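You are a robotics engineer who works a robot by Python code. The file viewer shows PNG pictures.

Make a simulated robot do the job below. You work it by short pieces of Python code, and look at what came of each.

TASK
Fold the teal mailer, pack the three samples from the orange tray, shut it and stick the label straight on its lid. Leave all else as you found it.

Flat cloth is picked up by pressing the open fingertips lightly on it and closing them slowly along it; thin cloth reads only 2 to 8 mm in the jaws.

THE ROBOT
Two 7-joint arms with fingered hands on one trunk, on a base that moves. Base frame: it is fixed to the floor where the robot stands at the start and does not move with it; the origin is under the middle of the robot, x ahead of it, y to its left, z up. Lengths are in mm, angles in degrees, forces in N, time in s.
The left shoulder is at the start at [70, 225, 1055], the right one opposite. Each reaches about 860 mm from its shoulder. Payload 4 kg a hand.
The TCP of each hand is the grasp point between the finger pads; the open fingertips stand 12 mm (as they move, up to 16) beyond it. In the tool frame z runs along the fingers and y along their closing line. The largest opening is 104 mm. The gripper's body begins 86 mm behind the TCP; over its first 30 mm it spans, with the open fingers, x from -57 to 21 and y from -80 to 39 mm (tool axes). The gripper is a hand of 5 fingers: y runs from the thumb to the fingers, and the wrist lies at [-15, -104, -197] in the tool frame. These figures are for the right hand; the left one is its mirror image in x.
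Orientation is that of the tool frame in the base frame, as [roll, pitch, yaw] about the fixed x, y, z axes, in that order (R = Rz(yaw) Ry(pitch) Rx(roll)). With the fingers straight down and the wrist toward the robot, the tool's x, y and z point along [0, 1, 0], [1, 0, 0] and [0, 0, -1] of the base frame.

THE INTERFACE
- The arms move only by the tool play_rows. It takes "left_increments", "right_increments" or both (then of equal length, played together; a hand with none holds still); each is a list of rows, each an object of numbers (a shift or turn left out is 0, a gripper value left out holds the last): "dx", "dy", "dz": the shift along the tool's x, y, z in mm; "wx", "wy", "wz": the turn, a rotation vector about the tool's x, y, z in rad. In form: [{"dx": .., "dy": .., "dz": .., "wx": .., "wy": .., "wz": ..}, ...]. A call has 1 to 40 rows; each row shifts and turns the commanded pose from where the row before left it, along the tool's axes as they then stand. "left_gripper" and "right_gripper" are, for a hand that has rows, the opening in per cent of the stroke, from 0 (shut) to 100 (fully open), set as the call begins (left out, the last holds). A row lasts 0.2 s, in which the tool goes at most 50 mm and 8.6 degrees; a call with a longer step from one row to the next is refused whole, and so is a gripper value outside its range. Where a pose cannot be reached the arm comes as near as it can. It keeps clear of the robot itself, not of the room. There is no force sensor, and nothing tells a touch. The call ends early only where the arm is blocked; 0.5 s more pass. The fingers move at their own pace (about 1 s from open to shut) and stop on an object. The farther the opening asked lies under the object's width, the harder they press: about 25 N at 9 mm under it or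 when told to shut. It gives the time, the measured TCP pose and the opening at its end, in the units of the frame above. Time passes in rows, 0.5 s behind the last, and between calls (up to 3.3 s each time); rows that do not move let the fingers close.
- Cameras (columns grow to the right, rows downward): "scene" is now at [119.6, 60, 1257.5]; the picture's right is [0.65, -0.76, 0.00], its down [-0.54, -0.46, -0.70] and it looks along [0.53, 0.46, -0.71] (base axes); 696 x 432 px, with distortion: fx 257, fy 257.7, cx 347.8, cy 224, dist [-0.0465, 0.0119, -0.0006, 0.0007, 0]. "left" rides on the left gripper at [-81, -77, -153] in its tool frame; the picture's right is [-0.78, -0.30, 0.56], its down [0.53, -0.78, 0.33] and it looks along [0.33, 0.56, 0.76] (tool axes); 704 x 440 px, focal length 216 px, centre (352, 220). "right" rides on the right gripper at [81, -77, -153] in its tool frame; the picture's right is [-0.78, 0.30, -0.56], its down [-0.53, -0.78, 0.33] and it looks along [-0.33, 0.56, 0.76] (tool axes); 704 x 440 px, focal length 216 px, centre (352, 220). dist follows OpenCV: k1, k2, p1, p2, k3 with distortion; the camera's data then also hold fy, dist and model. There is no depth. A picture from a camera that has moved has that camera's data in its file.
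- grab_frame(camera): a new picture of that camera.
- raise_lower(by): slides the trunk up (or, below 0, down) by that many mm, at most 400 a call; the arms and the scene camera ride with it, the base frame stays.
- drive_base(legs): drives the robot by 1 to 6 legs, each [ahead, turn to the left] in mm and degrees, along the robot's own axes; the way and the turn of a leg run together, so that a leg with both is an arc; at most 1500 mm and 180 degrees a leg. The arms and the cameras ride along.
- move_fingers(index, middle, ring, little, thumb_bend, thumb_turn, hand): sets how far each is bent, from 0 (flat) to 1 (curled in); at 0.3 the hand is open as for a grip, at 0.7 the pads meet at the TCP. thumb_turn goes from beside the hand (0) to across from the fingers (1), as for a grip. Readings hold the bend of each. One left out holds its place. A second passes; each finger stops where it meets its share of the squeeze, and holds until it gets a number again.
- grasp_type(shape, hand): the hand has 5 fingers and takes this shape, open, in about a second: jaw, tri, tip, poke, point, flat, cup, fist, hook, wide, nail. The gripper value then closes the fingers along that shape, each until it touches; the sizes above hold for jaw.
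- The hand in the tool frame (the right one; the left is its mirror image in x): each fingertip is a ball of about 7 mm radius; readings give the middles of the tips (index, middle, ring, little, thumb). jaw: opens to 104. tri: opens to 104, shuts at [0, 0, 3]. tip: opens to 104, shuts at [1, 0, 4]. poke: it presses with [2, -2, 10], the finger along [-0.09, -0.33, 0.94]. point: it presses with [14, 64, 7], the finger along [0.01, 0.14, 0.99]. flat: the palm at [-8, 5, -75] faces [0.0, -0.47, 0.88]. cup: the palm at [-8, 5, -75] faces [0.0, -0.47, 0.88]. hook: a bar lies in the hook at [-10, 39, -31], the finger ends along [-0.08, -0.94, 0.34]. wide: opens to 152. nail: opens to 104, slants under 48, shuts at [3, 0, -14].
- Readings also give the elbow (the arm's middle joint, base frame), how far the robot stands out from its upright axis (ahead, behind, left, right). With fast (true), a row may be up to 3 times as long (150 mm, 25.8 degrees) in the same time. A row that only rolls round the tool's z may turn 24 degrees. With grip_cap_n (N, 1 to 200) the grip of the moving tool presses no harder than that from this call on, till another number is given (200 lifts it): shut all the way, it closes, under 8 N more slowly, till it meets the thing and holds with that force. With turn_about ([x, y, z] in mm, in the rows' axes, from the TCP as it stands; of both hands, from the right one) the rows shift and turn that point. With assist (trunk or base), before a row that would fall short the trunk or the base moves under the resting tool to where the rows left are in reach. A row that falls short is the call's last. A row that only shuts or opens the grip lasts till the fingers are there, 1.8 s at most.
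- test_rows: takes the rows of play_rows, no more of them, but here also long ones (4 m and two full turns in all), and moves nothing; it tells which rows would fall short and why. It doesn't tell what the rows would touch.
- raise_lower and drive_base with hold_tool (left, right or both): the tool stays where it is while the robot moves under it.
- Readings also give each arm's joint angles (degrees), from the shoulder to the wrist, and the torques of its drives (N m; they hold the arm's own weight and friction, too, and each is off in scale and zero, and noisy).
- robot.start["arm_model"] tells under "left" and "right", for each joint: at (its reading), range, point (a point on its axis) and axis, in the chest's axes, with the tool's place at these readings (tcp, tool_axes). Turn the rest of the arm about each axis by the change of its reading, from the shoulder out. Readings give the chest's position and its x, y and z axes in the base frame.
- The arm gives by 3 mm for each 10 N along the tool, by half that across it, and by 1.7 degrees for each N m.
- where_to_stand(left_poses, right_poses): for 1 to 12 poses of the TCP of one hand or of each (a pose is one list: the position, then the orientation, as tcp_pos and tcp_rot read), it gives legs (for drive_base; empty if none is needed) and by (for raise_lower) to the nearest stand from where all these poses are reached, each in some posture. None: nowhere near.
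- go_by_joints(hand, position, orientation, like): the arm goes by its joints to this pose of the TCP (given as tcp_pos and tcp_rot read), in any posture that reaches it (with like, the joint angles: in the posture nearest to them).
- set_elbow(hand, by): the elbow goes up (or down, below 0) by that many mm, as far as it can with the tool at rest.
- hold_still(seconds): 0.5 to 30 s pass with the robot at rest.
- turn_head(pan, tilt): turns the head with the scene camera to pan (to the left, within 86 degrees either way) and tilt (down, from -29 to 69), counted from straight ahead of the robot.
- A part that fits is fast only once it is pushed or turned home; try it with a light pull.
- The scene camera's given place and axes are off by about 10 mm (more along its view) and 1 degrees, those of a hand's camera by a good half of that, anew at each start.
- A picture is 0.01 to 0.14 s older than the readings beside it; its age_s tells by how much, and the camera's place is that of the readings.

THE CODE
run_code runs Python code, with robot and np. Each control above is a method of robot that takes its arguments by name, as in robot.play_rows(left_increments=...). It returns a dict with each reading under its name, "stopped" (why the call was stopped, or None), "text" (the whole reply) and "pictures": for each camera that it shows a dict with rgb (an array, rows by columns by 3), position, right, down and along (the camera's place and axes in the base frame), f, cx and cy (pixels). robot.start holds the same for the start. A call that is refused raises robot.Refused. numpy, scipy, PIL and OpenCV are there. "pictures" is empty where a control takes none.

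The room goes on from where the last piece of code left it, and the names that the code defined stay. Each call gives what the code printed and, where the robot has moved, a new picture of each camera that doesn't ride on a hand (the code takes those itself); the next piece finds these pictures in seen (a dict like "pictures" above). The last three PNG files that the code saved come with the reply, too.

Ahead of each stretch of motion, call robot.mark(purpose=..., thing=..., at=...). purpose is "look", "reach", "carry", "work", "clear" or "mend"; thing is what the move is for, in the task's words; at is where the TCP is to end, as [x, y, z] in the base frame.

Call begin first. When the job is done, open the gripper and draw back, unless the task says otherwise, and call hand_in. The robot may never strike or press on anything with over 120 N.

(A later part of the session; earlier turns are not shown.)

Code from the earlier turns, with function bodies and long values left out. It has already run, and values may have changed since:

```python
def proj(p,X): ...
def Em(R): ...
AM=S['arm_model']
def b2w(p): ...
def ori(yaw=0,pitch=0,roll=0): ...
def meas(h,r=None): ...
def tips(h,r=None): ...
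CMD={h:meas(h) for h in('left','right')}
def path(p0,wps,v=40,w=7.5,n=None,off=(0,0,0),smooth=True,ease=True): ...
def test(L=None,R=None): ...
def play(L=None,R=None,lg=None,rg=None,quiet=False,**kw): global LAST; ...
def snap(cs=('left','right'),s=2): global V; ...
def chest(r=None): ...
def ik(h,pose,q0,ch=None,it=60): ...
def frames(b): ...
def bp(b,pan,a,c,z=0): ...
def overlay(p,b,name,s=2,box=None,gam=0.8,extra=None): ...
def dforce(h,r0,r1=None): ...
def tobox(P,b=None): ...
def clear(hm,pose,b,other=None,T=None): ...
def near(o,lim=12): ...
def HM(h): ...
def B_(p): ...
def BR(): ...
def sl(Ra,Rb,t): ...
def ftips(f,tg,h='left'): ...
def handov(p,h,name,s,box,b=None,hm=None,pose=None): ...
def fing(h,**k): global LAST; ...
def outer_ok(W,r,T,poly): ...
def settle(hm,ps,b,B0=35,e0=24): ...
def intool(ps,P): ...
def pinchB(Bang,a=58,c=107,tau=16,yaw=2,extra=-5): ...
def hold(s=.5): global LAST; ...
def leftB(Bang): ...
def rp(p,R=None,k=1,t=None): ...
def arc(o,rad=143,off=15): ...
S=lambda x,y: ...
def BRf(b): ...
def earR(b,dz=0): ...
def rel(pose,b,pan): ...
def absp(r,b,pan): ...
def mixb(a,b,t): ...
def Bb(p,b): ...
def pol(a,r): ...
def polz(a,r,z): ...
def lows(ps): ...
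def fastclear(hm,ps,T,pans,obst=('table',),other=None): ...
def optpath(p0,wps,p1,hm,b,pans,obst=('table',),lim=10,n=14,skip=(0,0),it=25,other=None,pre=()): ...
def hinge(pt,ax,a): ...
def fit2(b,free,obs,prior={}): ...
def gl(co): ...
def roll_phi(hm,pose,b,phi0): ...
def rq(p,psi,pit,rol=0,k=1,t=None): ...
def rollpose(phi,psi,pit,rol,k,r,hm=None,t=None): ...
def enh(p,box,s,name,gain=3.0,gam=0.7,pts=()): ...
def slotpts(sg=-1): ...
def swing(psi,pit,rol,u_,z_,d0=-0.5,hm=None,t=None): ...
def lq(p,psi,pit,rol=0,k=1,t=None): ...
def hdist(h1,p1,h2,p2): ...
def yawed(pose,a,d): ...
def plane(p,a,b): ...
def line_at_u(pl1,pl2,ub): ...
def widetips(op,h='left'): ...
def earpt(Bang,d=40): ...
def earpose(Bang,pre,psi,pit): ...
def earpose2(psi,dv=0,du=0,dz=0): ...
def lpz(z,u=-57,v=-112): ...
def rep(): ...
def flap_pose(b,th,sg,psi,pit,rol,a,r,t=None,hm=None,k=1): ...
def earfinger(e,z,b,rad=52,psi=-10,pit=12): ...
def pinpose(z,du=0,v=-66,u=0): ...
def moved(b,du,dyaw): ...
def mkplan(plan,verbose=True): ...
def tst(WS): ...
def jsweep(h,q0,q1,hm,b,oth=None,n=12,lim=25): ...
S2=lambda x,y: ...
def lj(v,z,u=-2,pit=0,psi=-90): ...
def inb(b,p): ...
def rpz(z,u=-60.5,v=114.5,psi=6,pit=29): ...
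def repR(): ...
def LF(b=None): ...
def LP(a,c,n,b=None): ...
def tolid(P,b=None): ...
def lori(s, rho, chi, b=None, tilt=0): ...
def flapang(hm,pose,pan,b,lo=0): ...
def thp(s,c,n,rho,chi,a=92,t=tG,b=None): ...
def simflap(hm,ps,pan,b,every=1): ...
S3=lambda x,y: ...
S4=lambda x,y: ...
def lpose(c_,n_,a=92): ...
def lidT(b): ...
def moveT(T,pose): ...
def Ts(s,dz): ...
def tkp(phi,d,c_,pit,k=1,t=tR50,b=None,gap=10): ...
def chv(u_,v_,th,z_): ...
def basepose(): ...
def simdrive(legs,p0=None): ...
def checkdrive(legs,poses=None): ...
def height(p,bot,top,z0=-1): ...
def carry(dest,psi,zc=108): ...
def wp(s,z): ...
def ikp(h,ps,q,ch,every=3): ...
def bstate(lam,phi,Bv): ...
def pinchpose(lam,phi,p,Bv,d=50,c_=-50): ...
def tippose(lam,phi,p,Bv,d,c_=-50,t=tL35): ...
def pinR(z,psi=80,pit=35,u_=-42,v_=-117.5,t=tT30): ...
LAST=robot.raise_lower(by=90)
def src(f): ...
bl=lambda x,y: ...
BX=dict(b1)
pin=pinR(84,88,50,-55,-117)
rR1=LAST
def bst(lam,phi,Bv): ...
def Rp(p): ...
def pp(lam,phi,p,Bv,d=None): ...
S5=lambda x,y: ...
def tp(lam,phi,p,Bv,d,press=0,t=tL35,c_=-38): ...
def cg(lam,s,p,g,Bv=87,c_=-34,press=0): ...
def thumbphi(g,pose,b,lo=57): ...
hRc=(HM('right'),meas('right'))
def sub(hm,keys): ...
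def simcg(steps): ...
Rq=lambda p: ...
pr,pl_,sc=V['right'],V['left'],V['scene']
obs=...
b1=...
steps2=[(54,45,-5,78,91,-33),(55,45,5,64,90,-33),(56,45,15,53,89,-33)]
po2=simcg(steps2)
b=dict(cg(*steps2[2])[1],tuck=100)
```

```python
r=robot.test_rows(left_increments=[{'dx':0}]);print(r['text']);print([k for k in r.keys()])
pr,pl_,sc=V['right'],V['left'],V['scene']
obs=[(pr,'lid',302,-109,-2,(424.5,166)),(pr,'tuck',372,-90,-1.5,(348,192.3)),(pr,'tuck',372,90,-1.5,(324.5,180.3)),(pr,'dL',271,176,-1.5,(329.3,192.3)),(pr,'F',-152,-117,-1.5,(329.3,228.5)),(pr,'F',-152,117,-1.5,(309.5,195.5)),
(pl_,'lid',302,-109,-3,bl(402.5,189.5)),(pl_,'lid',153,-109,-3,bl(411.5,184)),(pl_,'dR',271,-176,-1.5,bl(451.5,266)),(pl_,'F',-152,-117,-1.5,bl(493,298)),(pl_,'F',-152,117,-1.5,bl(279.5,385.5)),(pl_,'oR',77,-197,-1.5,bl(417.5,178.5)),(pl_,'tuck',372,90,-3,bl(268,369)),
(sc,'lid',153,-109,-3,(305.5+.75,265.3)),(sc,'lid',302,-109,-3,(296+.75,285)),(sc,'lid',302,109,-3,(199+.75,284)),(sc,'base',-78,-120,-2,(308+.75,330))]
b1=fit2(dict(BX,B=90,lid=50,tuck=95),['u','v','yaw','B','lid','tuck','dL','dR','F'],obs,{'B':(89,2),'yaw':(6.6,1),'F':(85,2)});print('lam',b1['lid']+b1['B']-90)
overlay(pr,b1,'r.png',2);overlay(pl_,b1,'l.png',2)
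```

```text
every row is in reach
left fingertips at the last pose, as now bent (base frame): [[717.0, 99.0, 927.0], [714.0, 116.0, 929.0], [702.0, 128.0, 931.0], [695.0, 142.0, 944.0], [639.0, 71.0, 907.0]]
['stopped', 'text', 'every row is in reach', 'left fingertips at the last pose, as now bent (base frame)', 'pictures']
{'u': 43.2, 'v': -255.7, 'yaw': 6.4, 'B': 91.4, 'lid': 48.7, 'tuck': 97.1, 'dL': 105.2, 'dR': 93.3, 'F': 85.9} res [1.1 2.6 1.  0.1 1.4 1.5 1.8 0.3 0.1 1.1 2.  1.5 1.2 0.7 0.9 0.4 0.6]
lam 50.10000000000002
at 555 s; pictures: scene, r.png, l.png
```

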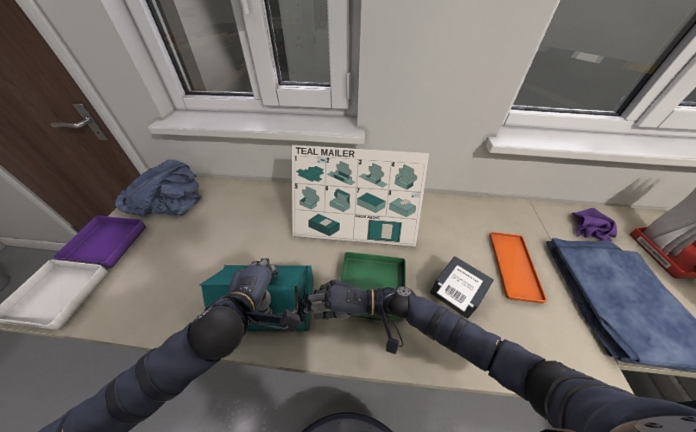

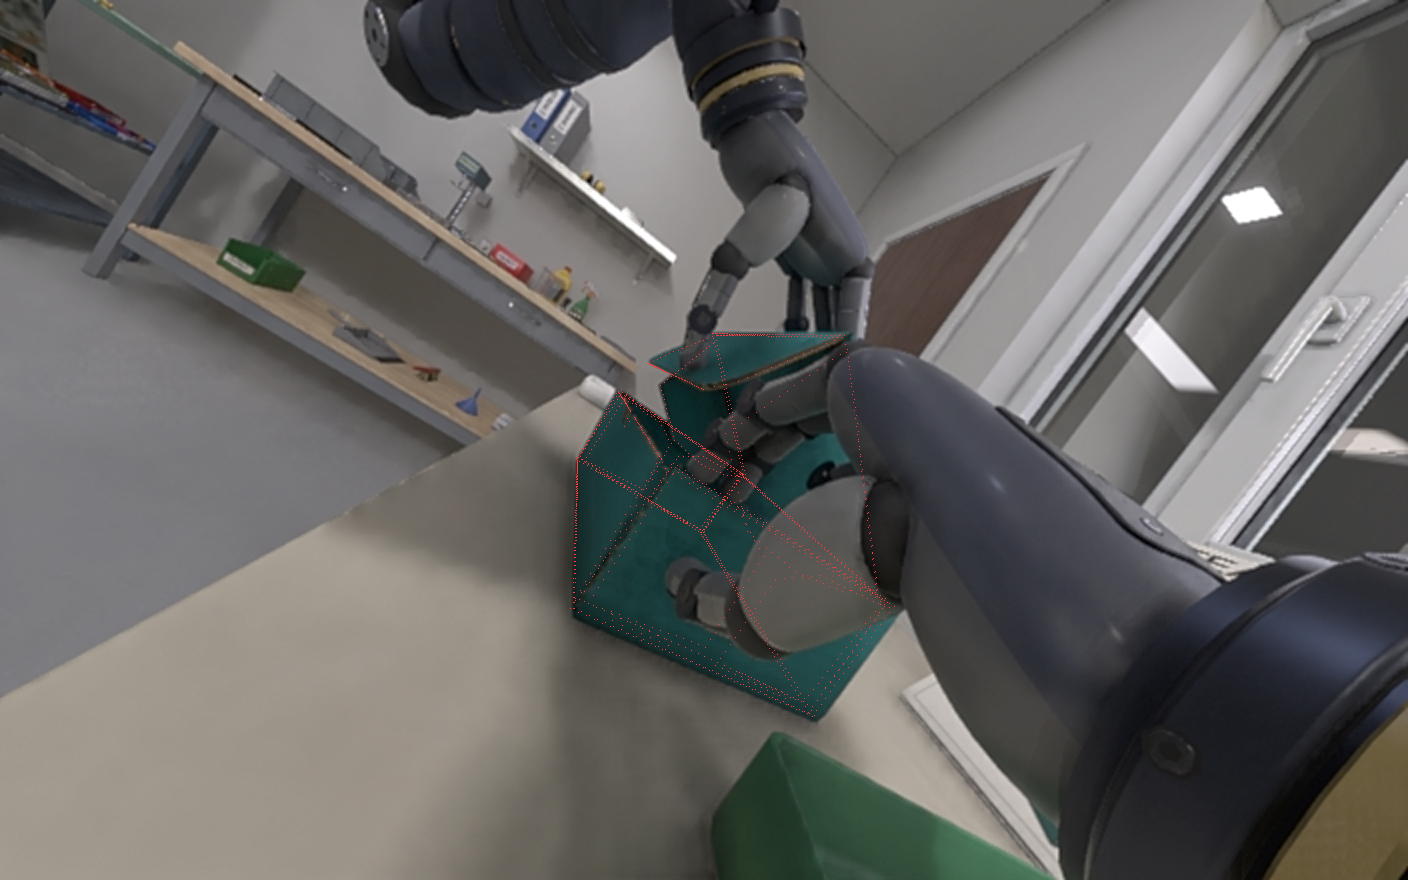

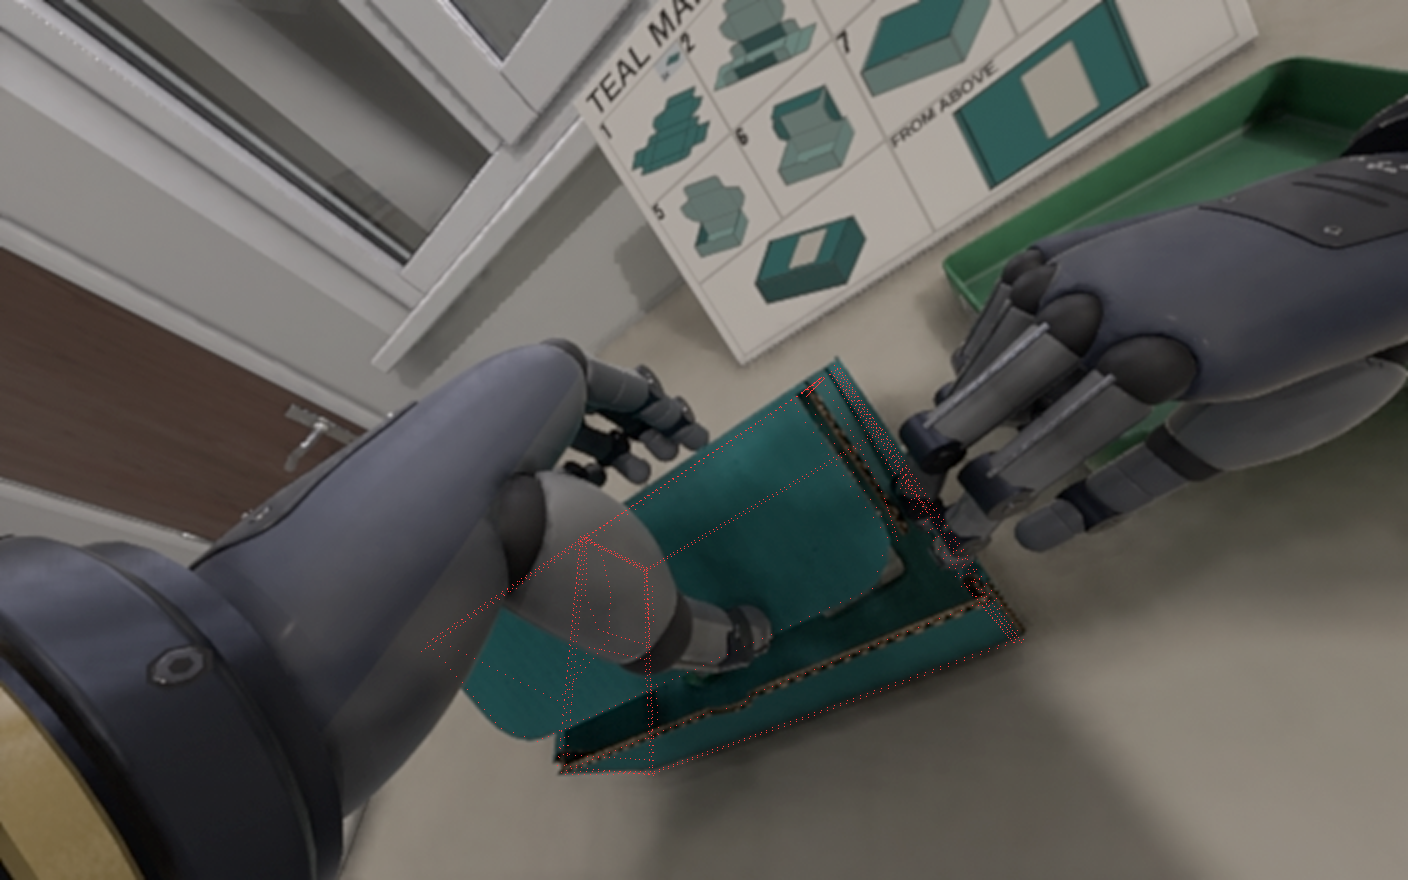

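```python
T5=[b2w(np.array(x,float)) for x in r['left fingertips at the last pose, as now bent (base frame)']]
p_,R_=CMD['left']
print('tool',[((t-p_)@R_).round(1) for t in T5]);print('lid',[tolid(t,b1).round(1) for t in T5])
Tt=frames(b1)['tuck'];print('tuck',((T5[4]-Tt[:3,3])@Tt[:3,:3]).round(1))
pm,Rm_=meas('left')
for y in(-48,-44,-40,-36): print(y,proj(pl_,pm+Rm_@np.array([0,y,3.])).round(1),proj(pr,pm+Rm_@np.array([0,y,3.])).round(1),(((pm+Rm_@np.array([0,y,3.]))-Tt[:3,3])@Tt[:3,:3]).round(1))
for y in(48,44,40,36): print(y,proj(pl_,pm+Rm_@np.array([-6,y,4.])).round(1),tolid(pm+Rm_@np.array([-6,y,4.]),b1).round(1))
print('tip',tobox(bp(b1,'tuck',372,0,-3)).round(1),'F',tobox(bp(b1,'F',-152,0,0)).round(1),'hinge',tobox(bp(b1,'lid',153,0,-1.5)).round(1))
```

```text
tool [array([-5.5, 42.3,  4.2]), array([11.3, 46.7,  3.3]), array([27.1, 41.1, -0.2]), array([ 42.7,  43.7, -13. ]), array([ -0.2, -42.8,   2.1])]
lid [array([ 96.6, -49.2,  -8. ]), array([ 94.9, -32.3, -12. ]), array([101. , -16.6,  -9.5]), array([110. ,  -1. , -18.9]), array([147.2, -44.2,  60.5])]
tuck [363.7 -44.2  -7.4]
-48 [[374.2 321.5]] [[342.7 179.8]] [365.9 -43.6  -9.3]
-44 [[372.3 315.8]] [[345.8 181. ]] [363.  -43.5  -6.6]
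-40 [[370.4 310.2]] [[348.8 182.3]] [360.  -43.5  -3.9]
-36 [[368.6 304.9]] [[351.9 183.5]] [357.  -43.5  -1.2]
48 [[345.1 215.6]] [ 92.7 -48.9 -15. ]
44 [[346.3 218.8]] [ 95.  -49.  -11.7]
40 [[347.5 222.1]] [ 97.3 -49.   -8.5]
36 [[348.6 225.4]] [ 99.6 -49.   -5.2]
tip [-79.7  -0.  112.5] F [-81.2  -0.   73.9] hinge [73.8 -0.6 75. ]
at 555 s; pictures: none, as the robot has not moved
```

```python
BX.update(u=43.5,v=-255.6,yaw=6.5,F=85.6)
steps3=[(57,46,14,54,90.5,-33),(61,46,18,54,90.5,-33),(66,46,23,54,90.5,-33),(71,46,28,54,90.5,-33)]
po3=simcg(steps3)
play(L=[CMD['left'],po3[0],po3[0]],quiet=True)
b=dict(cg(*steps3[0])[1],tuck=102);print([tolid(t,b).round(1) for t in tips('left')],LAST['left_fingertips'],LAST['left_opening'])
if LAST['left_fingertips'][4][1]>-40:
    play(L=path(po3[0],[po3[1]],n=2),quiet=True)
    b=dict(cg(*steps3[1])[1],tuck=102);print([tolid(t,b).round(1) for t in tips('left')],LAST['left_fingertips'],LAST['left_opening'])
print((meas('left')[0]-CMD['left'][0]).round(1),[tobox(t).round(1) for t in tips('right')[:2]]);dforce('right',rR1)
snap([]);overlay(V['right'],b,'r.png',5,(280,130,480,290));overlay(V['left'],b,'l.png',2)
```

```text
(57, 46, 14, 54, 90.5, -33) phi (np.float64(98.0), 'thumbT', [191.0, -44.0, -11.0], 0.4) tcp [-41. -44. 134.] thumb [-75. -44. 122.] tip [-80.  -0.  93.] wd 299 {'lid': (0.0, 'middleT')} {'tuck': (0.4, 'thumbT')}
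(61, 46, 18, 54, 90.5, -33) phi (np.float64(98.0), 'thumbT', [191.0, -44.0, -11.0], 0.4) tcp [-45. -44. 125.] thumb [-78. -44. 111.] tip [-81.   0.  82.] wd 300 {'lid': (-0.0, 'middleT')} {'tuck': (0.4, 'thumbT')}
(66, 46, 23, 54, 90.5, -33) phi (np.float64(98.0), 'thumbT', [191.0, -44.0, -11.0], 0.4) tcp [-49. -44. 115.] thumb [-81. -44.  98.] tip [-81.   0.  69.] wd 306 {'lid': (-0.0, 'middleT')} {'tuck': (0.4, 'thumbT')}
(71, 46, 28, 54, 90.5, -33) phi (np.float64(98.0), 'thumbT', [191.0, -44.0, -11.0], 0.4) tcp [-52. -44. 104.] thumb [-82. -44.  84.] tip [-80.   0.  55.] wd 317 {'lid': (-0.0, 'middleT')} {'F': (1.1, 'thumbT'), 'tuck': (0.4, 'thumbT')}
[array([ 98.4, -49.2, -15.9]), array([ 97.6, -33.4, -16.9]), array([102.7, -17.4, -17.6]), array([112.6,  -1.2, -24.1]), array([155.4, -45.1,  42. ])] [[-4.8, 40.6, 4.3], [11.0, 41.9, 4.3], [27.0, 39.1, 0.2], [43.3, 37.2, -11.4], [-0.2, -40.6, 2.0]] 67.1
[ 2.  -0.4  1.4] [array([ -63.9, -116.4,   79.4]), array([ -45.9, -116.5,   80.9])]
right dF on hand [-0.2 -1.8 24.4] dtau [-7.83  5.12 -5.12 -9.31 -3.95 -1.88 -0.4 ]
at 557 s; pictures: scene, r.png, l.png
```

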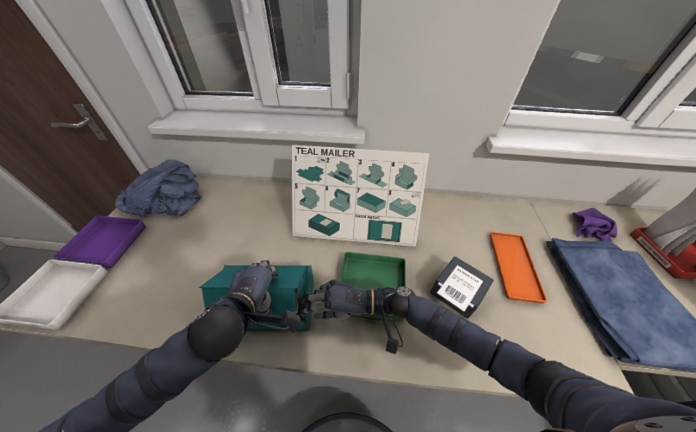

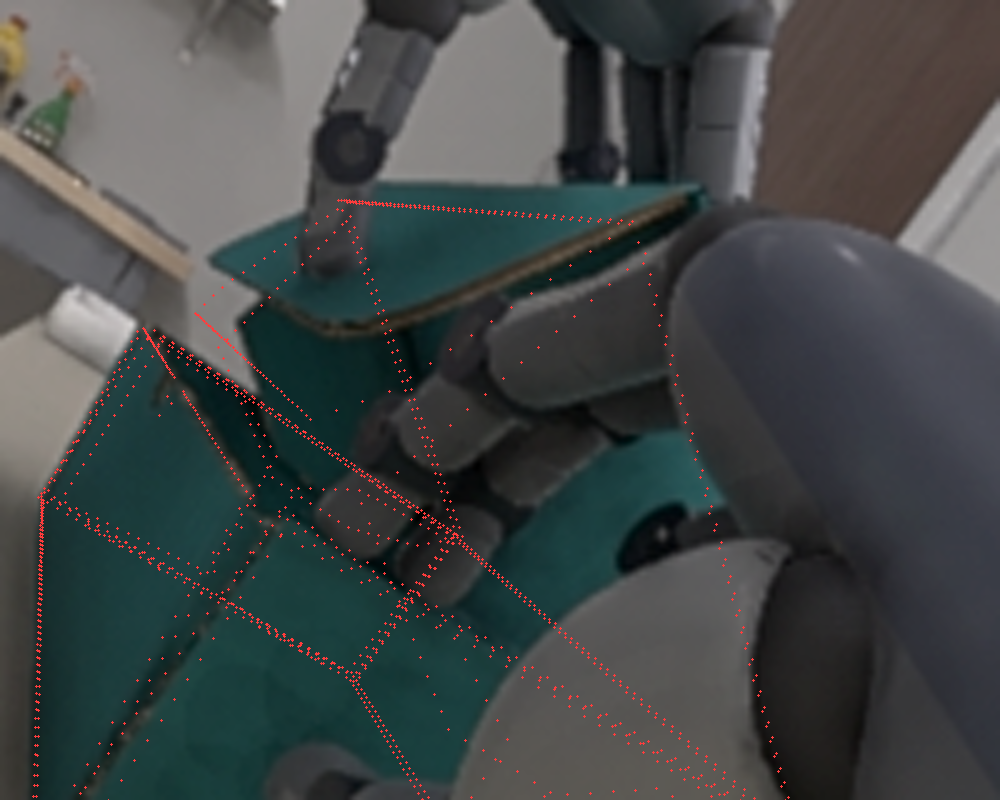

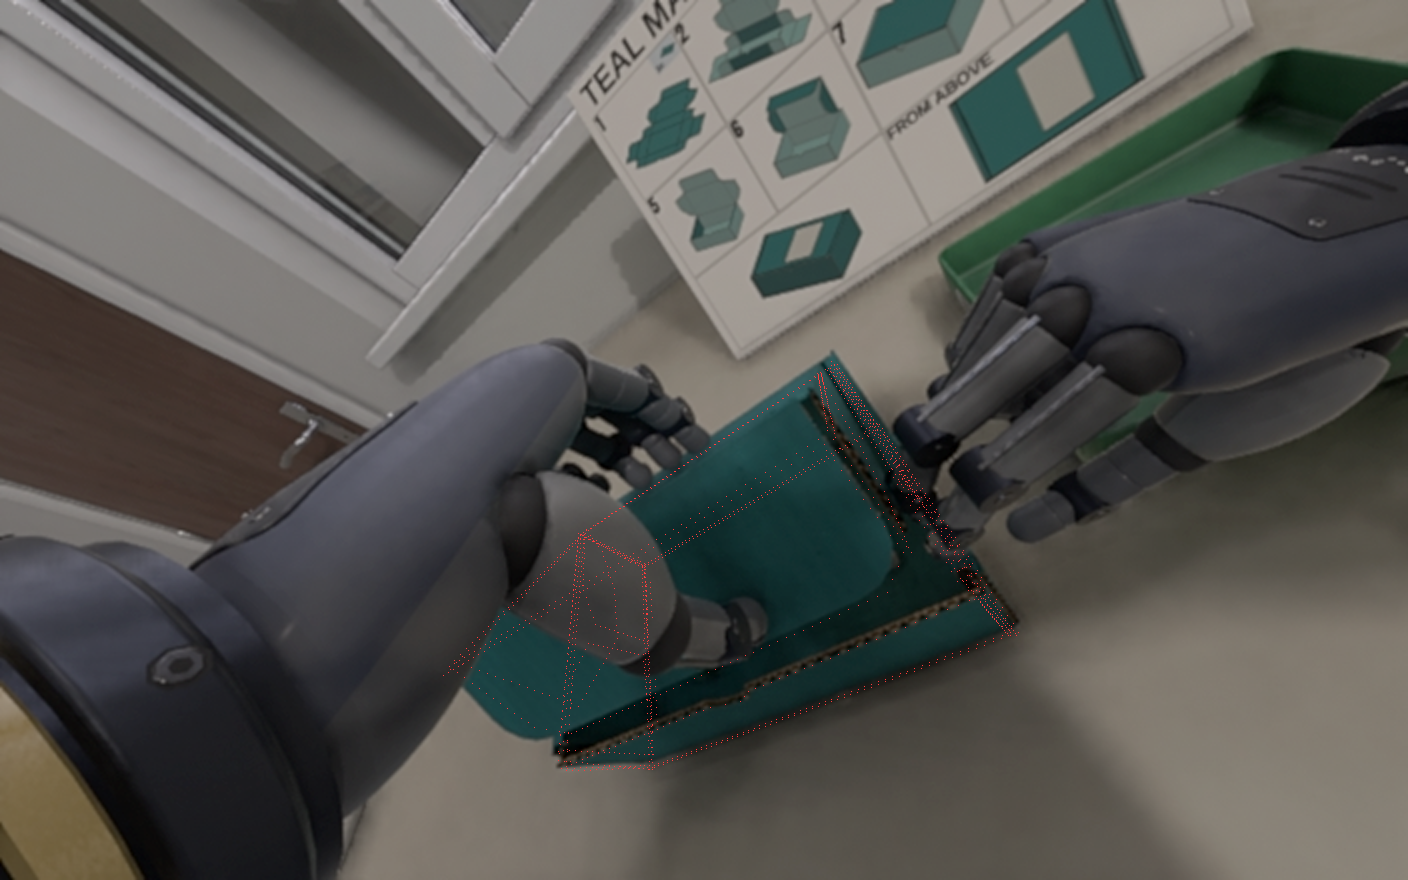

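```python
tth=np.array([0,-40.,2.5])
def cg2(lam,ta=145.5,tn=46,ang=43,Bv=91,c_=-44):
    b=bst(lam,104,Bv);R_=BR()@ori(0,lam-90+ang)
    return (LP(ta,c_,tn,b)-R_@tth+np.array([0,0,-1.4]),R_),b
hm=HM('left')
for lam in(55,58,61,65,69):
    g,b=cg2(lam);print(lam,tobox(g[0]).round(1),'thumb',tobox(g[0]+g[1]@tth).round(1),'idx',tolid(g[0]+g[1]@np.array([-5,40.5,4.3]),b).round(1),'tip',tobox(bp(b,'tuck',372,0,-3)).round(1),near(clear(hm,g,b,hRc),12))
play(L=path(CMD['left'],[cg2(55)[0],cg2(58)[0],cg2(61)[0]],n=5),lg=61,quiet=True)
b=cg2(61)[1];print([tolid(t,b).round(1) for t in tips('left')],LAST['left_fingertips'],LAST['left_opening'])
print((meas('left')[0]-CMD['left'][0]).round(1),[tobox(t).round(1) for t in tips('right')[:2]]);dforce('right',rR1)
snap([]);overlay(V['right'],b,'r.png',5,(280,130,480,290));overlay(V['left'],b,'l.png',2)
```

```text
55 [-32.  -44.  126.2] thumb [-71.3 -44.  118.1] idx [ 84.6 -49.   -6.4] tip [-73.4   0.   95.6] {'lid': (-3.5, 'indexT'), 'tuck': (-0.6, 'thumbT')}
58 [-34.6 -44.  120.5] thumb [-73.4 -44.  110.4] idx [ 84.7 -49.   -6.4] tip [-74.3   0.   87.8] {'lid': (-3.5, 'indexT'), 'tuck': (-0.6, 'thumbT')}
61 [-36.9 -44.  114.7] thumb [-75.1 -44.  102.6] idx [ 84.7 -49.   -6.4] tip [-74.7   0.   80. ] {'lid': (-3.6, 'indexT'), 'tuck': (-0.5, 'thumbT')}
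65 [-39.5 -44.  106.8] thumb [-76.8 -44.   92. ] idx [ 84.8 -49.   -6.3] tip [-74.7   0.   69.5] {'F': (10.2, 'thumbT'), 'lid': (-3.6, 'indexT'), 'tuck': (-0.4, 'thumbT')}
69 [-41.5 -44.   98.7] thumb [-77.7 -44.   81.4] idx [ 84.9 -49.   -6.3] tip [-74.   -0.   59.1] {'F': (-0.3, 'thumbT'), 'lid': (-3.7, 'indexT'), 'tuck': (-0.3, 'thumbT')}
[array([ 89. , -50.5,  -5.3]), array([ 86.5, -34.4,  -8.1]), array([ 91.1, -18.5,  -9.4]), array([100.3,  -2.5, -17.3]), array([147. , -43.7,  47.3])] [[-5.4, 36.1, 4.6], [10.7, 39.9, 4.2], [26.6, 37.4, 0.1], [42.5, 36.1, -12.0], [1.4, -42.2, 3.3]] 65.0
[ 0.1 -1.1  2.4] [array([ -64.5, -114.7,   79.7]), array([ -46.5, -116.1,   81.1])]
right dF on hand [ 0.9 -0.8 23.5] dtau [-7.87  5.2  -5.75 -9.25 -3.75 -1.57 -0.25]
at 558 s; pictures: scene, r.png, l.png
```

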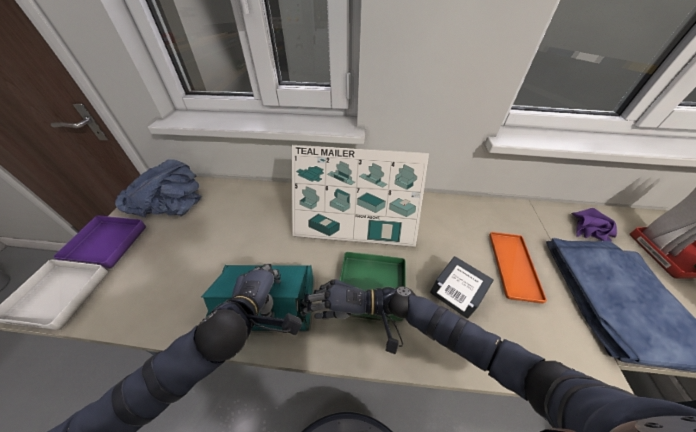

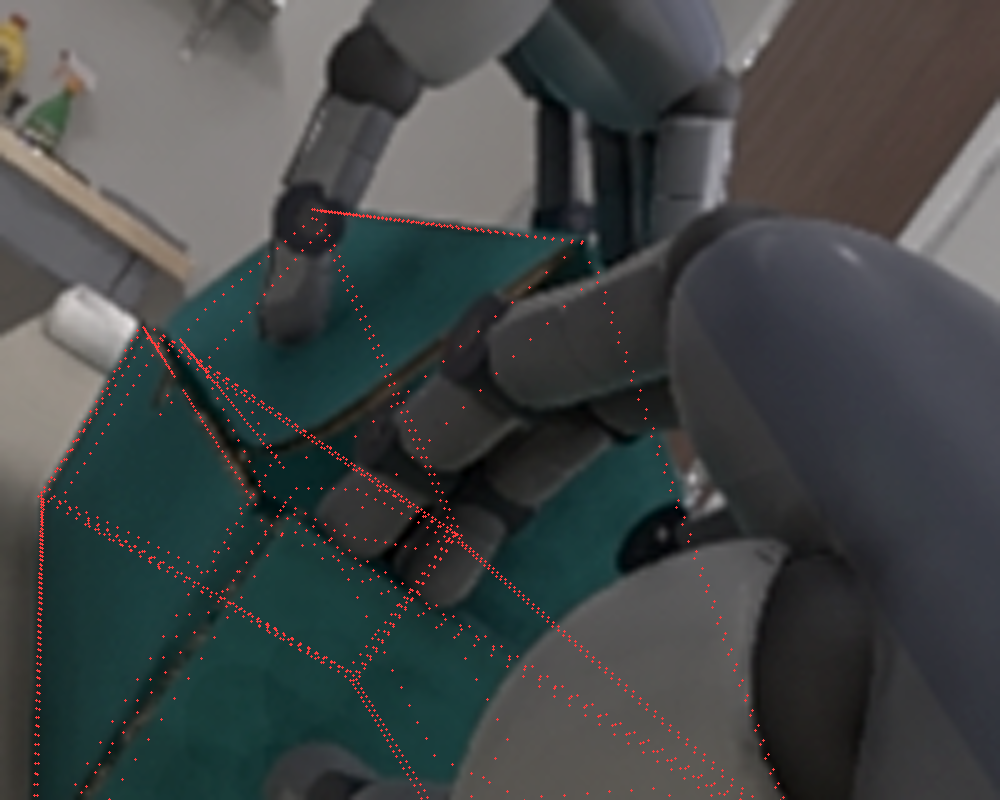

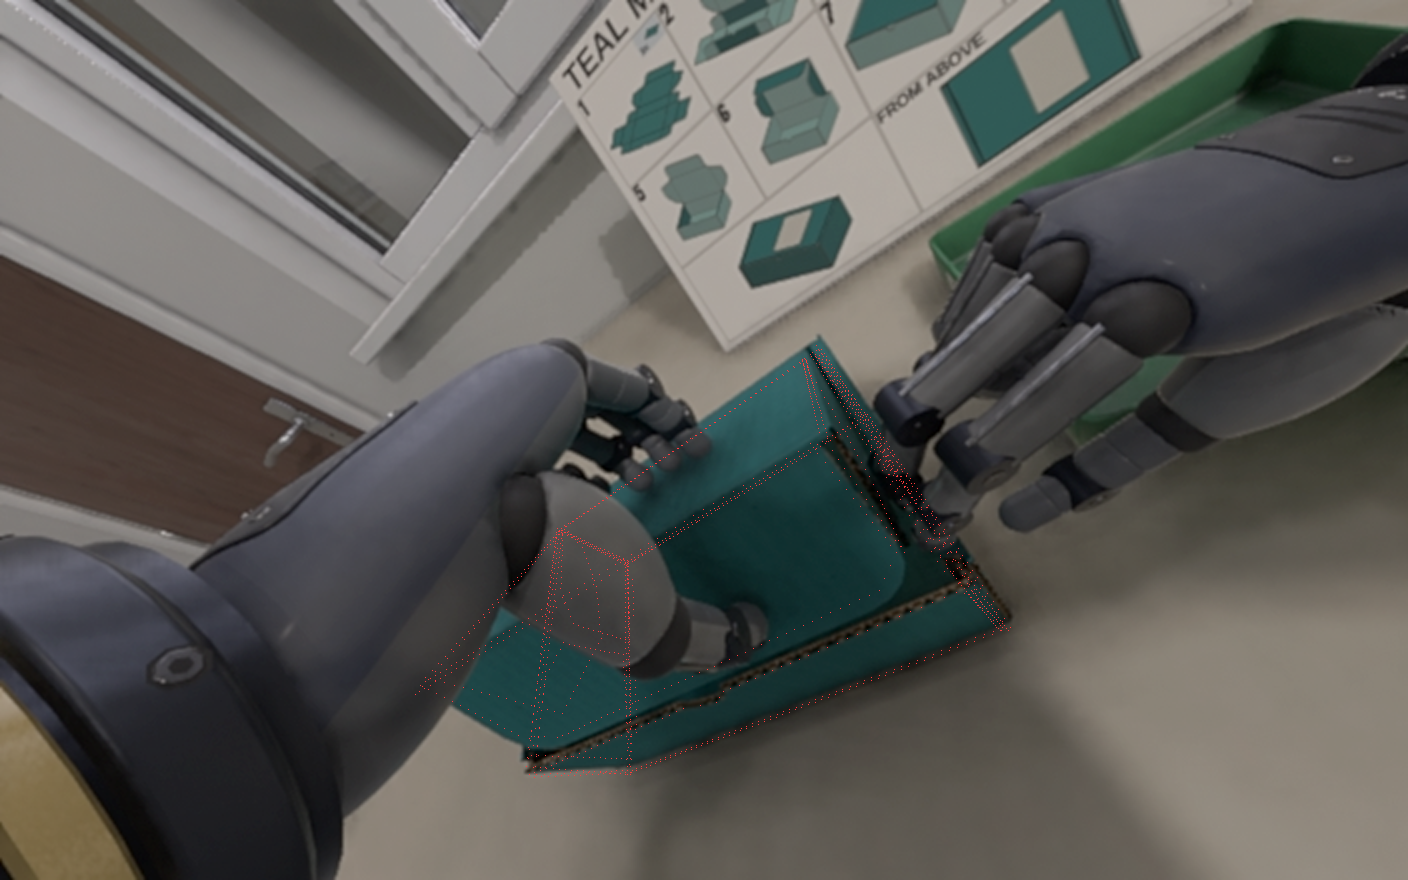

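```python
snap([])
enh(V['right'],(295,165,405,250),10,'a.png',2.4)
enh(V['left'],(240,200,520,400),5,'b.png',3.2)
```

```text
at 558 s; pictures: a.png, b.png
```

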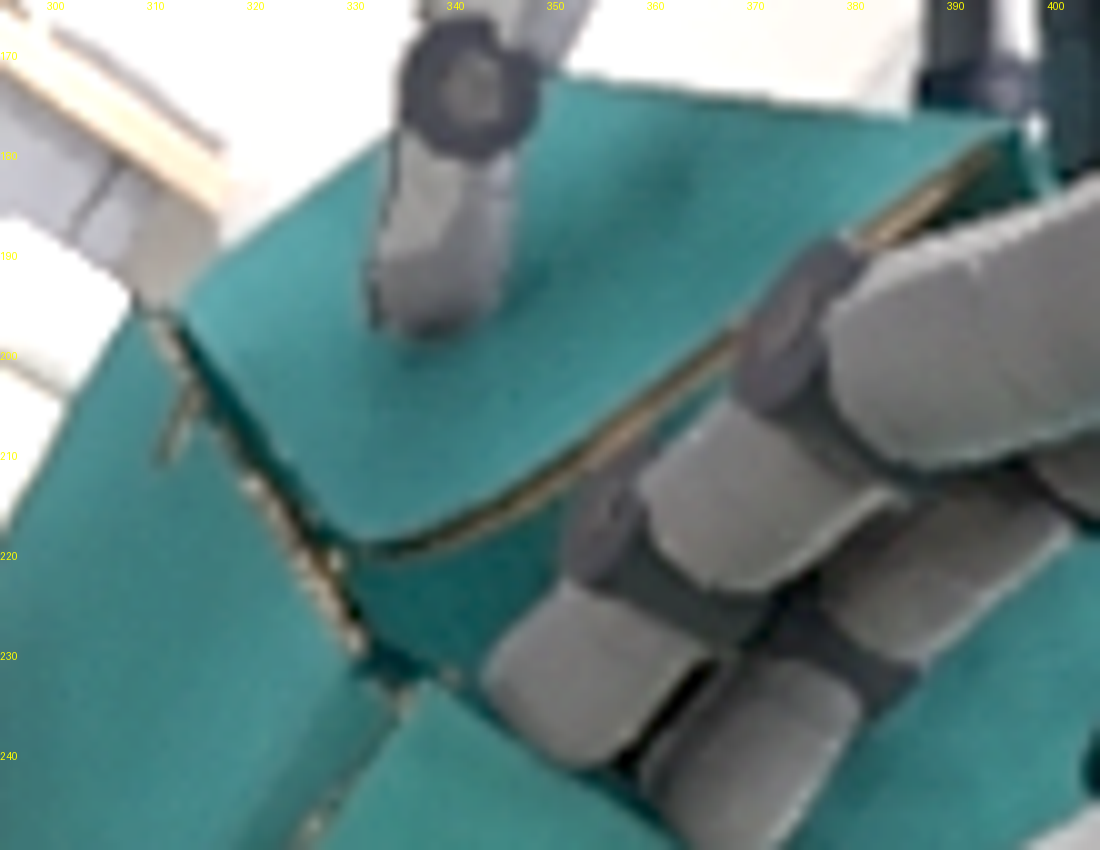

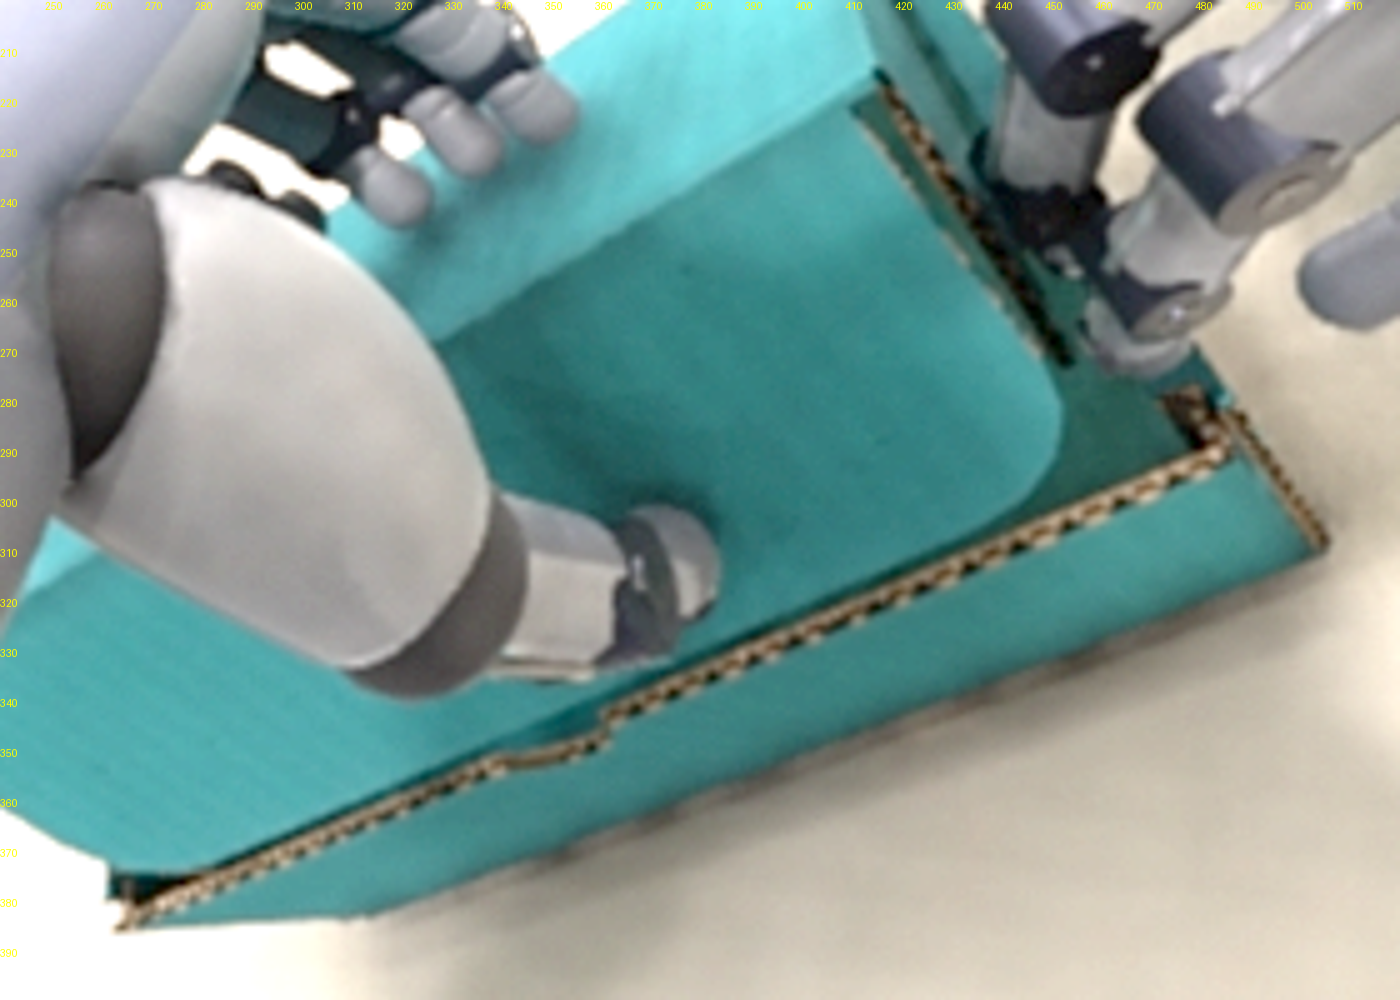

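```python
pr,pl_=V['right'],V['left']
def lin(p,X,d):
    a=proj(p,X).ravel();t=proj(p,X+BR()@np.array([0,5,0.])).ravel()-a;t/=np.linalg.norm(t);nrm=np.array([t[1],-t[0]])
    return a,nrm,[float((proj(p,X+BR()@np.array(e,float)).ravel()-a)@nrm) for e in((1,0,0),(0,0,1))]
X=bp(BX,'F',-152,-70,0)
for p,name in((pr,'R'),(pl_,'L')): print(name,[np.round(x,2) for x in lin(p,X,0)])
def dist(P,A,B):
    A,B,P=map(np.array,(A,B,P));t=(B-A)/np.linalg.norm(B-A);return float(np.cross(t,P-A))
# right cam: F top centre line and tuck tip outer edge
gR=dist((323.5,212.5),(311,196.5),(330.3,228.5));gL=dist((410,316),(483,289.3),(264,384.3))
print(gR,gL)
A=np.array([lin(pr,X,0)[2],lin(pl_,X,0)[2]])
for sR in(1,-1):
  for sL in (1,-1): print(np.linalg.solve(A,[sR*abs(gR),sL*abs(gL)]).round(1))
```

```text
R [array([322.66, 217.87]), array([-0.85,  0.53]), array([-0.39, -0.87])]
L [array([422.71, 319.08]), array([0.39, 0.92]), array([-1.41, -0.52])]
-2.4404837669094626 4.55643355686783
[-2.6 -1.6]
[ 5.1 -5.1]
[-5.1  5.1]
[2.6 1.6]
at 558 s; pictures: none, as the robot has not moved
```

```python
W2=[cg2(61,142,46,42)[0],cg2(64.5,142,46,42)[0],cg2(68,142.5,46,42)[0]]
play(L=[W2[0],W2[0]]+path(W2[0],W2[1:],n=4),quiet=True)
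b=cg2(68)[1];print([tolid(t,b).round(1) for t in tips('left')],LAST['left_fingertips'],LAST['left_opening'],tobox(tips('left')[4]).round(1))
print((meas('left')[0]-CMD['left'][0]).round(1),[tobox(t).round(1) for t in tips('right')[:2]]);dforce('right',rR1)
snap([]);overlay(V['right'],b,'r.png',5,(280,130,480,290));enh(V['left'],(240,180,540,400),4,'b.png',3.0)
```

```text
[array([ 84.2, -50.4,  -5.5]), array([ 82.6, -33.9,  -5.9]), array([ 87.9, -17.6,  -6.2]), array([ 96.2,  -2. , -15.4]), array([141.9, -44.1,  45.9])] [[-5.8, 38.5, 3.5], [10.7, 39.9, 4.2], [27.0, 36.1, 0.4], [42.5, 36.1, -12.0], [0.2, -38.8, 2.8]] 64.3 [-74.2 -44.1  84.2]
[-0.7 -0.5  1.2] [array([ -64.5, -115.5,   79.8]), array([ -46.3, -116.4,   80.5])]
right dF on hand [-0.  -1.2 23.9] dtau [-7.08  5.38 -5.78 -9.58 -3.84 -1.72 -0.37]
at 560 s; pictures: scene, r.png, b.png
```

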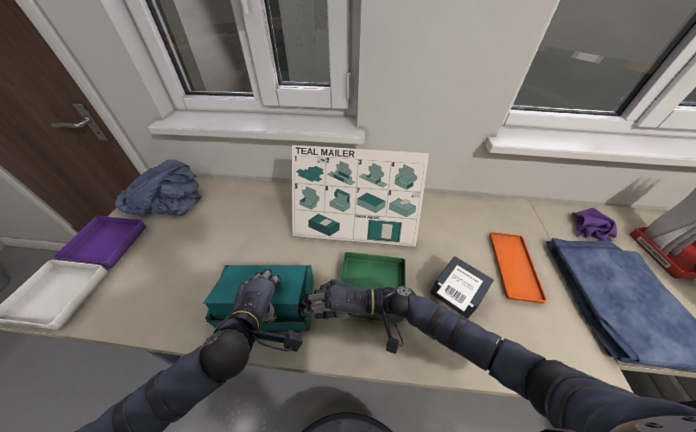

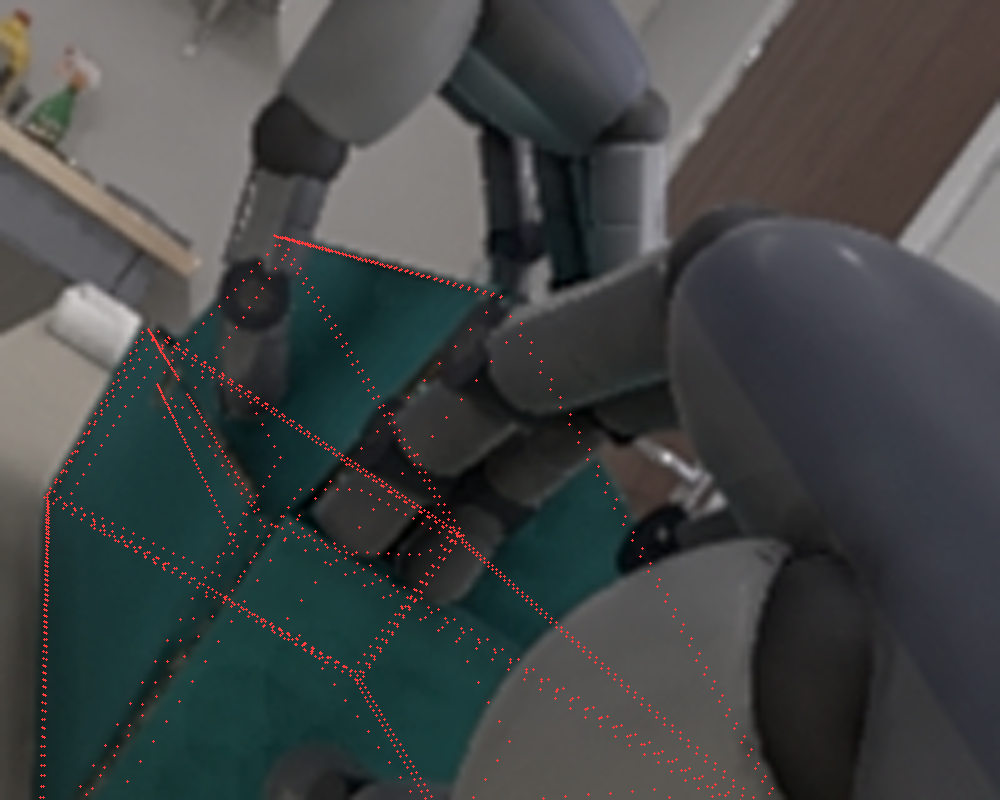

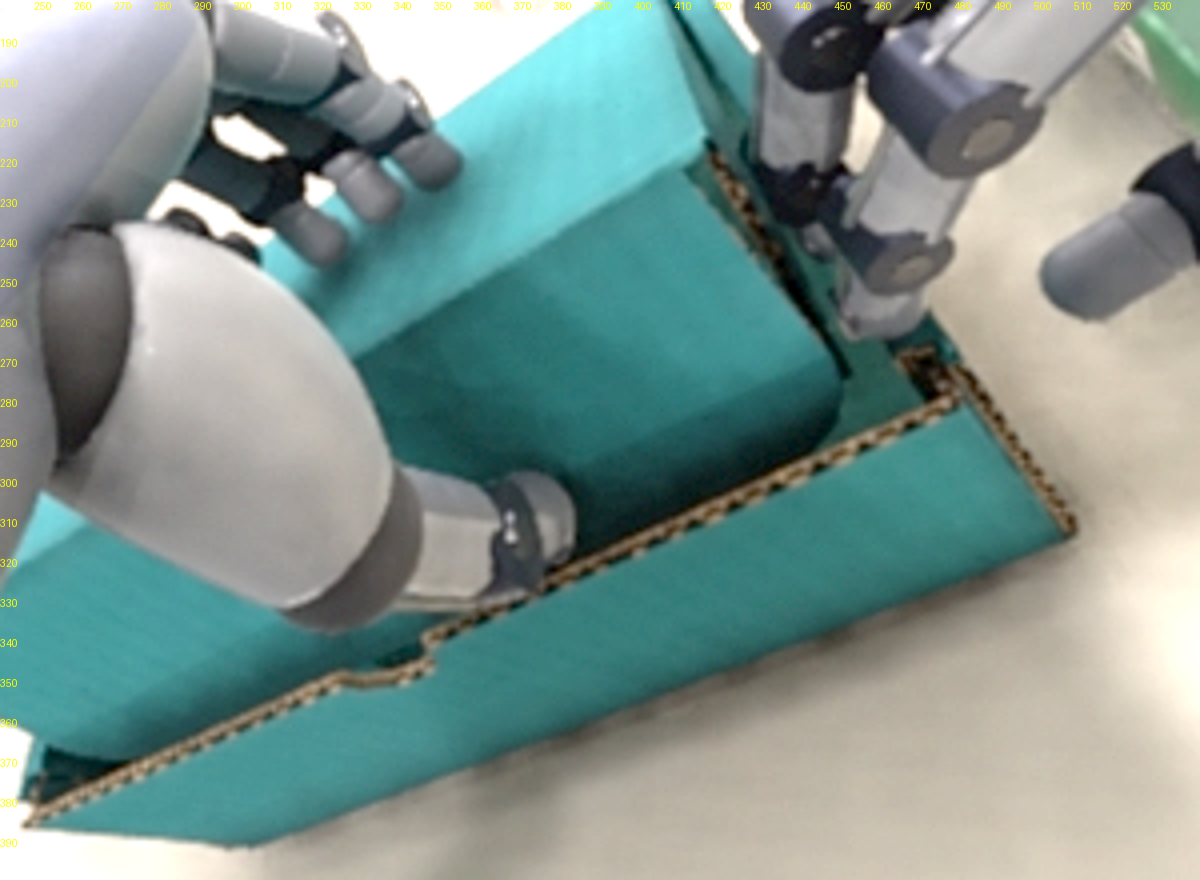

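```python
cp,cR=chest();print(cp.round(),basepose().round(1))
pk=lambda p,back=0,dz=0:(np.array([75.,-747.5,69+dz])-back*np.array([np.cos(np.radians(-36)),np.sin(np.radians(-36)),0]),ori(-36,p))
plc=lambda p,z:(B_((-48,-25,z)),BR()@ori(0,p))
rg={h:np.array(AM[h]['range']) for h in('left','right')}
def marg(h,q): return round(float(np.minimum(q-rg[h][:,0],rg[h][:,1]-q).min()))
def best(h,pose,ch,q0):
    q,e,el=ik(h,pose,q0,ch,it=80);return q.round().astype(int).tolist(),round(float(e),1),marg(h,q),el.round().astype(int).tolist()
qR=LAST['right_joint angles'];qL=LAST['left_joint angles']
for th in(13.8,0,-10,25,35,45):
    ch=chv(cp[0],cp[1],th,cp[2]);print('heading',th)
    print('  R pick',best('right',pk(62),ch,qR),'\n  R place',best('right',plc(82,92),ch,qR))
    print('  L pick',best('left',pk(62),ch,qL),'\n  L place',best('left',plc(82,92),ch,qL))
```

```text
[-394. -525.  480.] [-389.5 -522.9   13.8]
heading 13.8
  R pick ([-24, -8, -3, 98, 59, 57, -64], 0.0, 15, [-396, -710, 173]) 
  R place ([6, -23, -55, 38, 46, 89, -55], 0.0, 0, [-267, -578, 185])
  L pick ([27, -13, -92, 54, -102, -43, 135], 0.0, 10, [-217, -348, 198]) 
  L place ([5, 34, -69, 86, -115, -80, 137], 0.0, 35, [-388, -117, 198])
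heading 0
  R pick ([-17, -9, -12, 91, 54, 53, -65], 0.0, 14, [-403, -693, 164]) 
  R place ([9, -23, -70, 24, 52, 90, -50], 88.2, 0, [-272, -604, 188])
  L pick ([24, -1, -82, 66, -98, -45, 126], 0.0, 22, [-189, -329, 180]) 
  L place ([-9, 39, -56, 91, -114, -87, 135], 0.0, 28, [-355, -105, 215])
heading -10
  R pick ([-13, -11, -18, 85, 51, 51, -64], 0.0, 12, [-406, -683, 161]) 
  R place ([6, -23, -72, 14, 44, 89, -45], 165.5, 0, [-300, -622, 186])
  L pick ([20, 6, -74, 74, -97, -48, 121], 0.0, 29, [-170, -320, 171]) 
  L place ([-20, 40, -47, 93, -114, -93, 135], 0.0, 22, [-327, -103, 230])
heading 25
  R pick ([-30, -8, 4, 102, 63, 61, -63], 0.0, 15, [-386, -723, 186]) 
  R place ([1, -18, -44, 50, 41, 87, -57], 0.0, 5, [-267, -587, 171])
  L pick ([27, -23, -100, 42, -108, -41, 146], 9.5, 0, [-245, -370, 214]) 
  L place ([15, 28, -78, 81, -114, -75, 139], 0.0, 33, [-409, -132, 191])
heading 35
  R pick ([-35, -8, 11, 105, 67, 64, -61], 0.0, 15, [-375, -733, 202]) 
  R place ([-3, -15, -36, 58, 41, 87, -59], 0.0, 8, [-262, -592, 163])
  L pick ([23, -23, -104, 35, -120, -39, 156], 107.6, 0, [-290, -357, 206]) 
  L place ([22, 21, -87, 76, -113, -73, 142], 0.0, 30, [-424, -149, 189])
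heading 45
  R pick ([-41, -10, 16, 106, 72, 68, -58], 0.0, 13, [-362, -741, 221]) 
  R place ([-7, -12, -28, 66, 41, 88, -61], 0.0, 11, [-256, -596, 159])
  L pick ([21, -23, -115, 26, -124, -40, 166], 218.7, 0, [-331, -350, 200]) 
  L place ([28, 13, -94, 69, -113, -70, 146], 0.0, 26, [-435, -170, 192])
at 560 s; pictures: none, as the robot has not moved
```

```python
tmid=np.array([10.7,39.5,4.2])
def lp(lam,a,p,Bv=91,n=-7.2,c_=-34):
    b=bst(lam,95,Bv);R_=BR()@ori(0,p);return (LP(a,c_,n,b)-R_@tmid,R_),b
hm=HM('left');hr=HM('right')
print(tobox(CMD['left'][0]).round(1),tobox(lp(68,82.6,20)[0][0]).round(1))
S1=[lp(69,98,18),lp(70,114,18)]
S2=[lp(77,114,21),lp(84,114,23),lp(90.5,114,24)]
for g,b in S1+S2: print(tobox(g[0]).round(),'thumb',tobox(g[0]+g[1]@tth).round(),'mid',tobox(g[0]+g[1]@tmid).round(),near(clear(hm,g,dict(b,tuck=min(96,186-b['lid']-1))),15))
waitR=(B_((-5,-185,255)),BR()@ori(84,28))
PR=path(CMD['right'],[(pin[0]+BR()@np.array([0,-3,4.]),pin[1]),(pin[0]+BR()@np.array([0,-22,35.]),pin[1]),(B_((-35,-185,180)),sl(pin[1],waitR[1],.5)),waitR],v=30)
for g in PR: print(tobox(g[0]).round(),near({k:v for k,v in clear(hr,g,S1[-1][1],(hm,S1[-1][0])).items() if k in('lid','dR','tuck','oR','green','hand')},40))
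q=ikp('right',PR,LAST['right_joint angles'],chest(),2)
test(R=PR)
```

```text
[-38. -44.  99.] [-37.8 -44.7 101.7]
[-53. -45. 107.] thumb [-90. -45.  92.] mid [-14. -34. 115.] {'F': (11.0, 'thumbT'), 'lid': (-2.9, 'indexT'), 'tuck': (6.1, 'thumbT')}
[-69. -45. 111.] thumb [-106.  -45.   96.] mid [-30. -34. 119.] {'lid': (-2.9, 'indexT')}
[-73. -45.  96.] thumb [-109.  -45.   79.] mid [-35. -34. 106.] {'lid': (-2.8, 'indexT')}
[-76. -45.  81.] thumb [-111.  -45.   63.] mid [-38. -34.  93.] {'lid': (-2.7, 'indexT')}
[-77. -45.  67.] thumb [-112.  -45.   49.] mid [-39. -34.  80.] {'lid': (-2.6, 'middleT')}
[ -55. -136.   68.] {'lid': (7.5, 'middle2'), 'tuck': (9.7, 'indexT'), 'dR': (1.8, 'middle2'), 'oR': (-1.4, 'indexT'), 'green': (23.9, 'thumb2')}
[ -55. -148.   93.] {'lid': (13.7, 'middle3'), 'tuck': (17.9, 'indexT'), 'dR': (13.7, 'middle3'), 'oR': (24.2, 'indexT'), 'green': (35.8, 'thumb2')}
[ -54. -162.  117.] {'lid': (25.9, 'indexT'), 'tuck': (30.9, 'indexT'), 'dR': (26.4, 'indexT')}
[ -48. -174.  141.] {}
[ -40. -183.  167.] {}
[ -30. -185.  193.] {}
[ -20. -186.  219.] {}
[ -10. -186.  245.] {}
[  -5. -185.  255.] {}
   (0, [17, 30, -52, 87, -45, 40, 72], 0.0, [-141, -853, 204])
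   (2, [20, 39, -53, 98, -46, 35, 81], 0.0, [-126, -893, 234])
   (4, [34, 49, -63, 109, -52, 26, 100], 0.0, [-84, -925, 294])
   (6, [58, 53, -81, 114, -63, 21, 126], 0.0, [-34, -929, 371])
   (8, [76, 52, -92, 115, -69, 21, 142], 0.0, [-9, -920, 427])
   (8, [76, 52, -92, 115, -69, 21, 142], 0.0, [-9, -920, 427])
9 rows: every row is in reach
right fingertips at the last pose, as now bent (base frame): [[747.0, -12.0, 1047.0], [764.0, -6.0, 1047.0], [796.0, -54.0, 1086.0], [808.0, -55.0, 1090.0], [768.0, -49.0, 1026.0]]
at 560 s; pictures: scene
```

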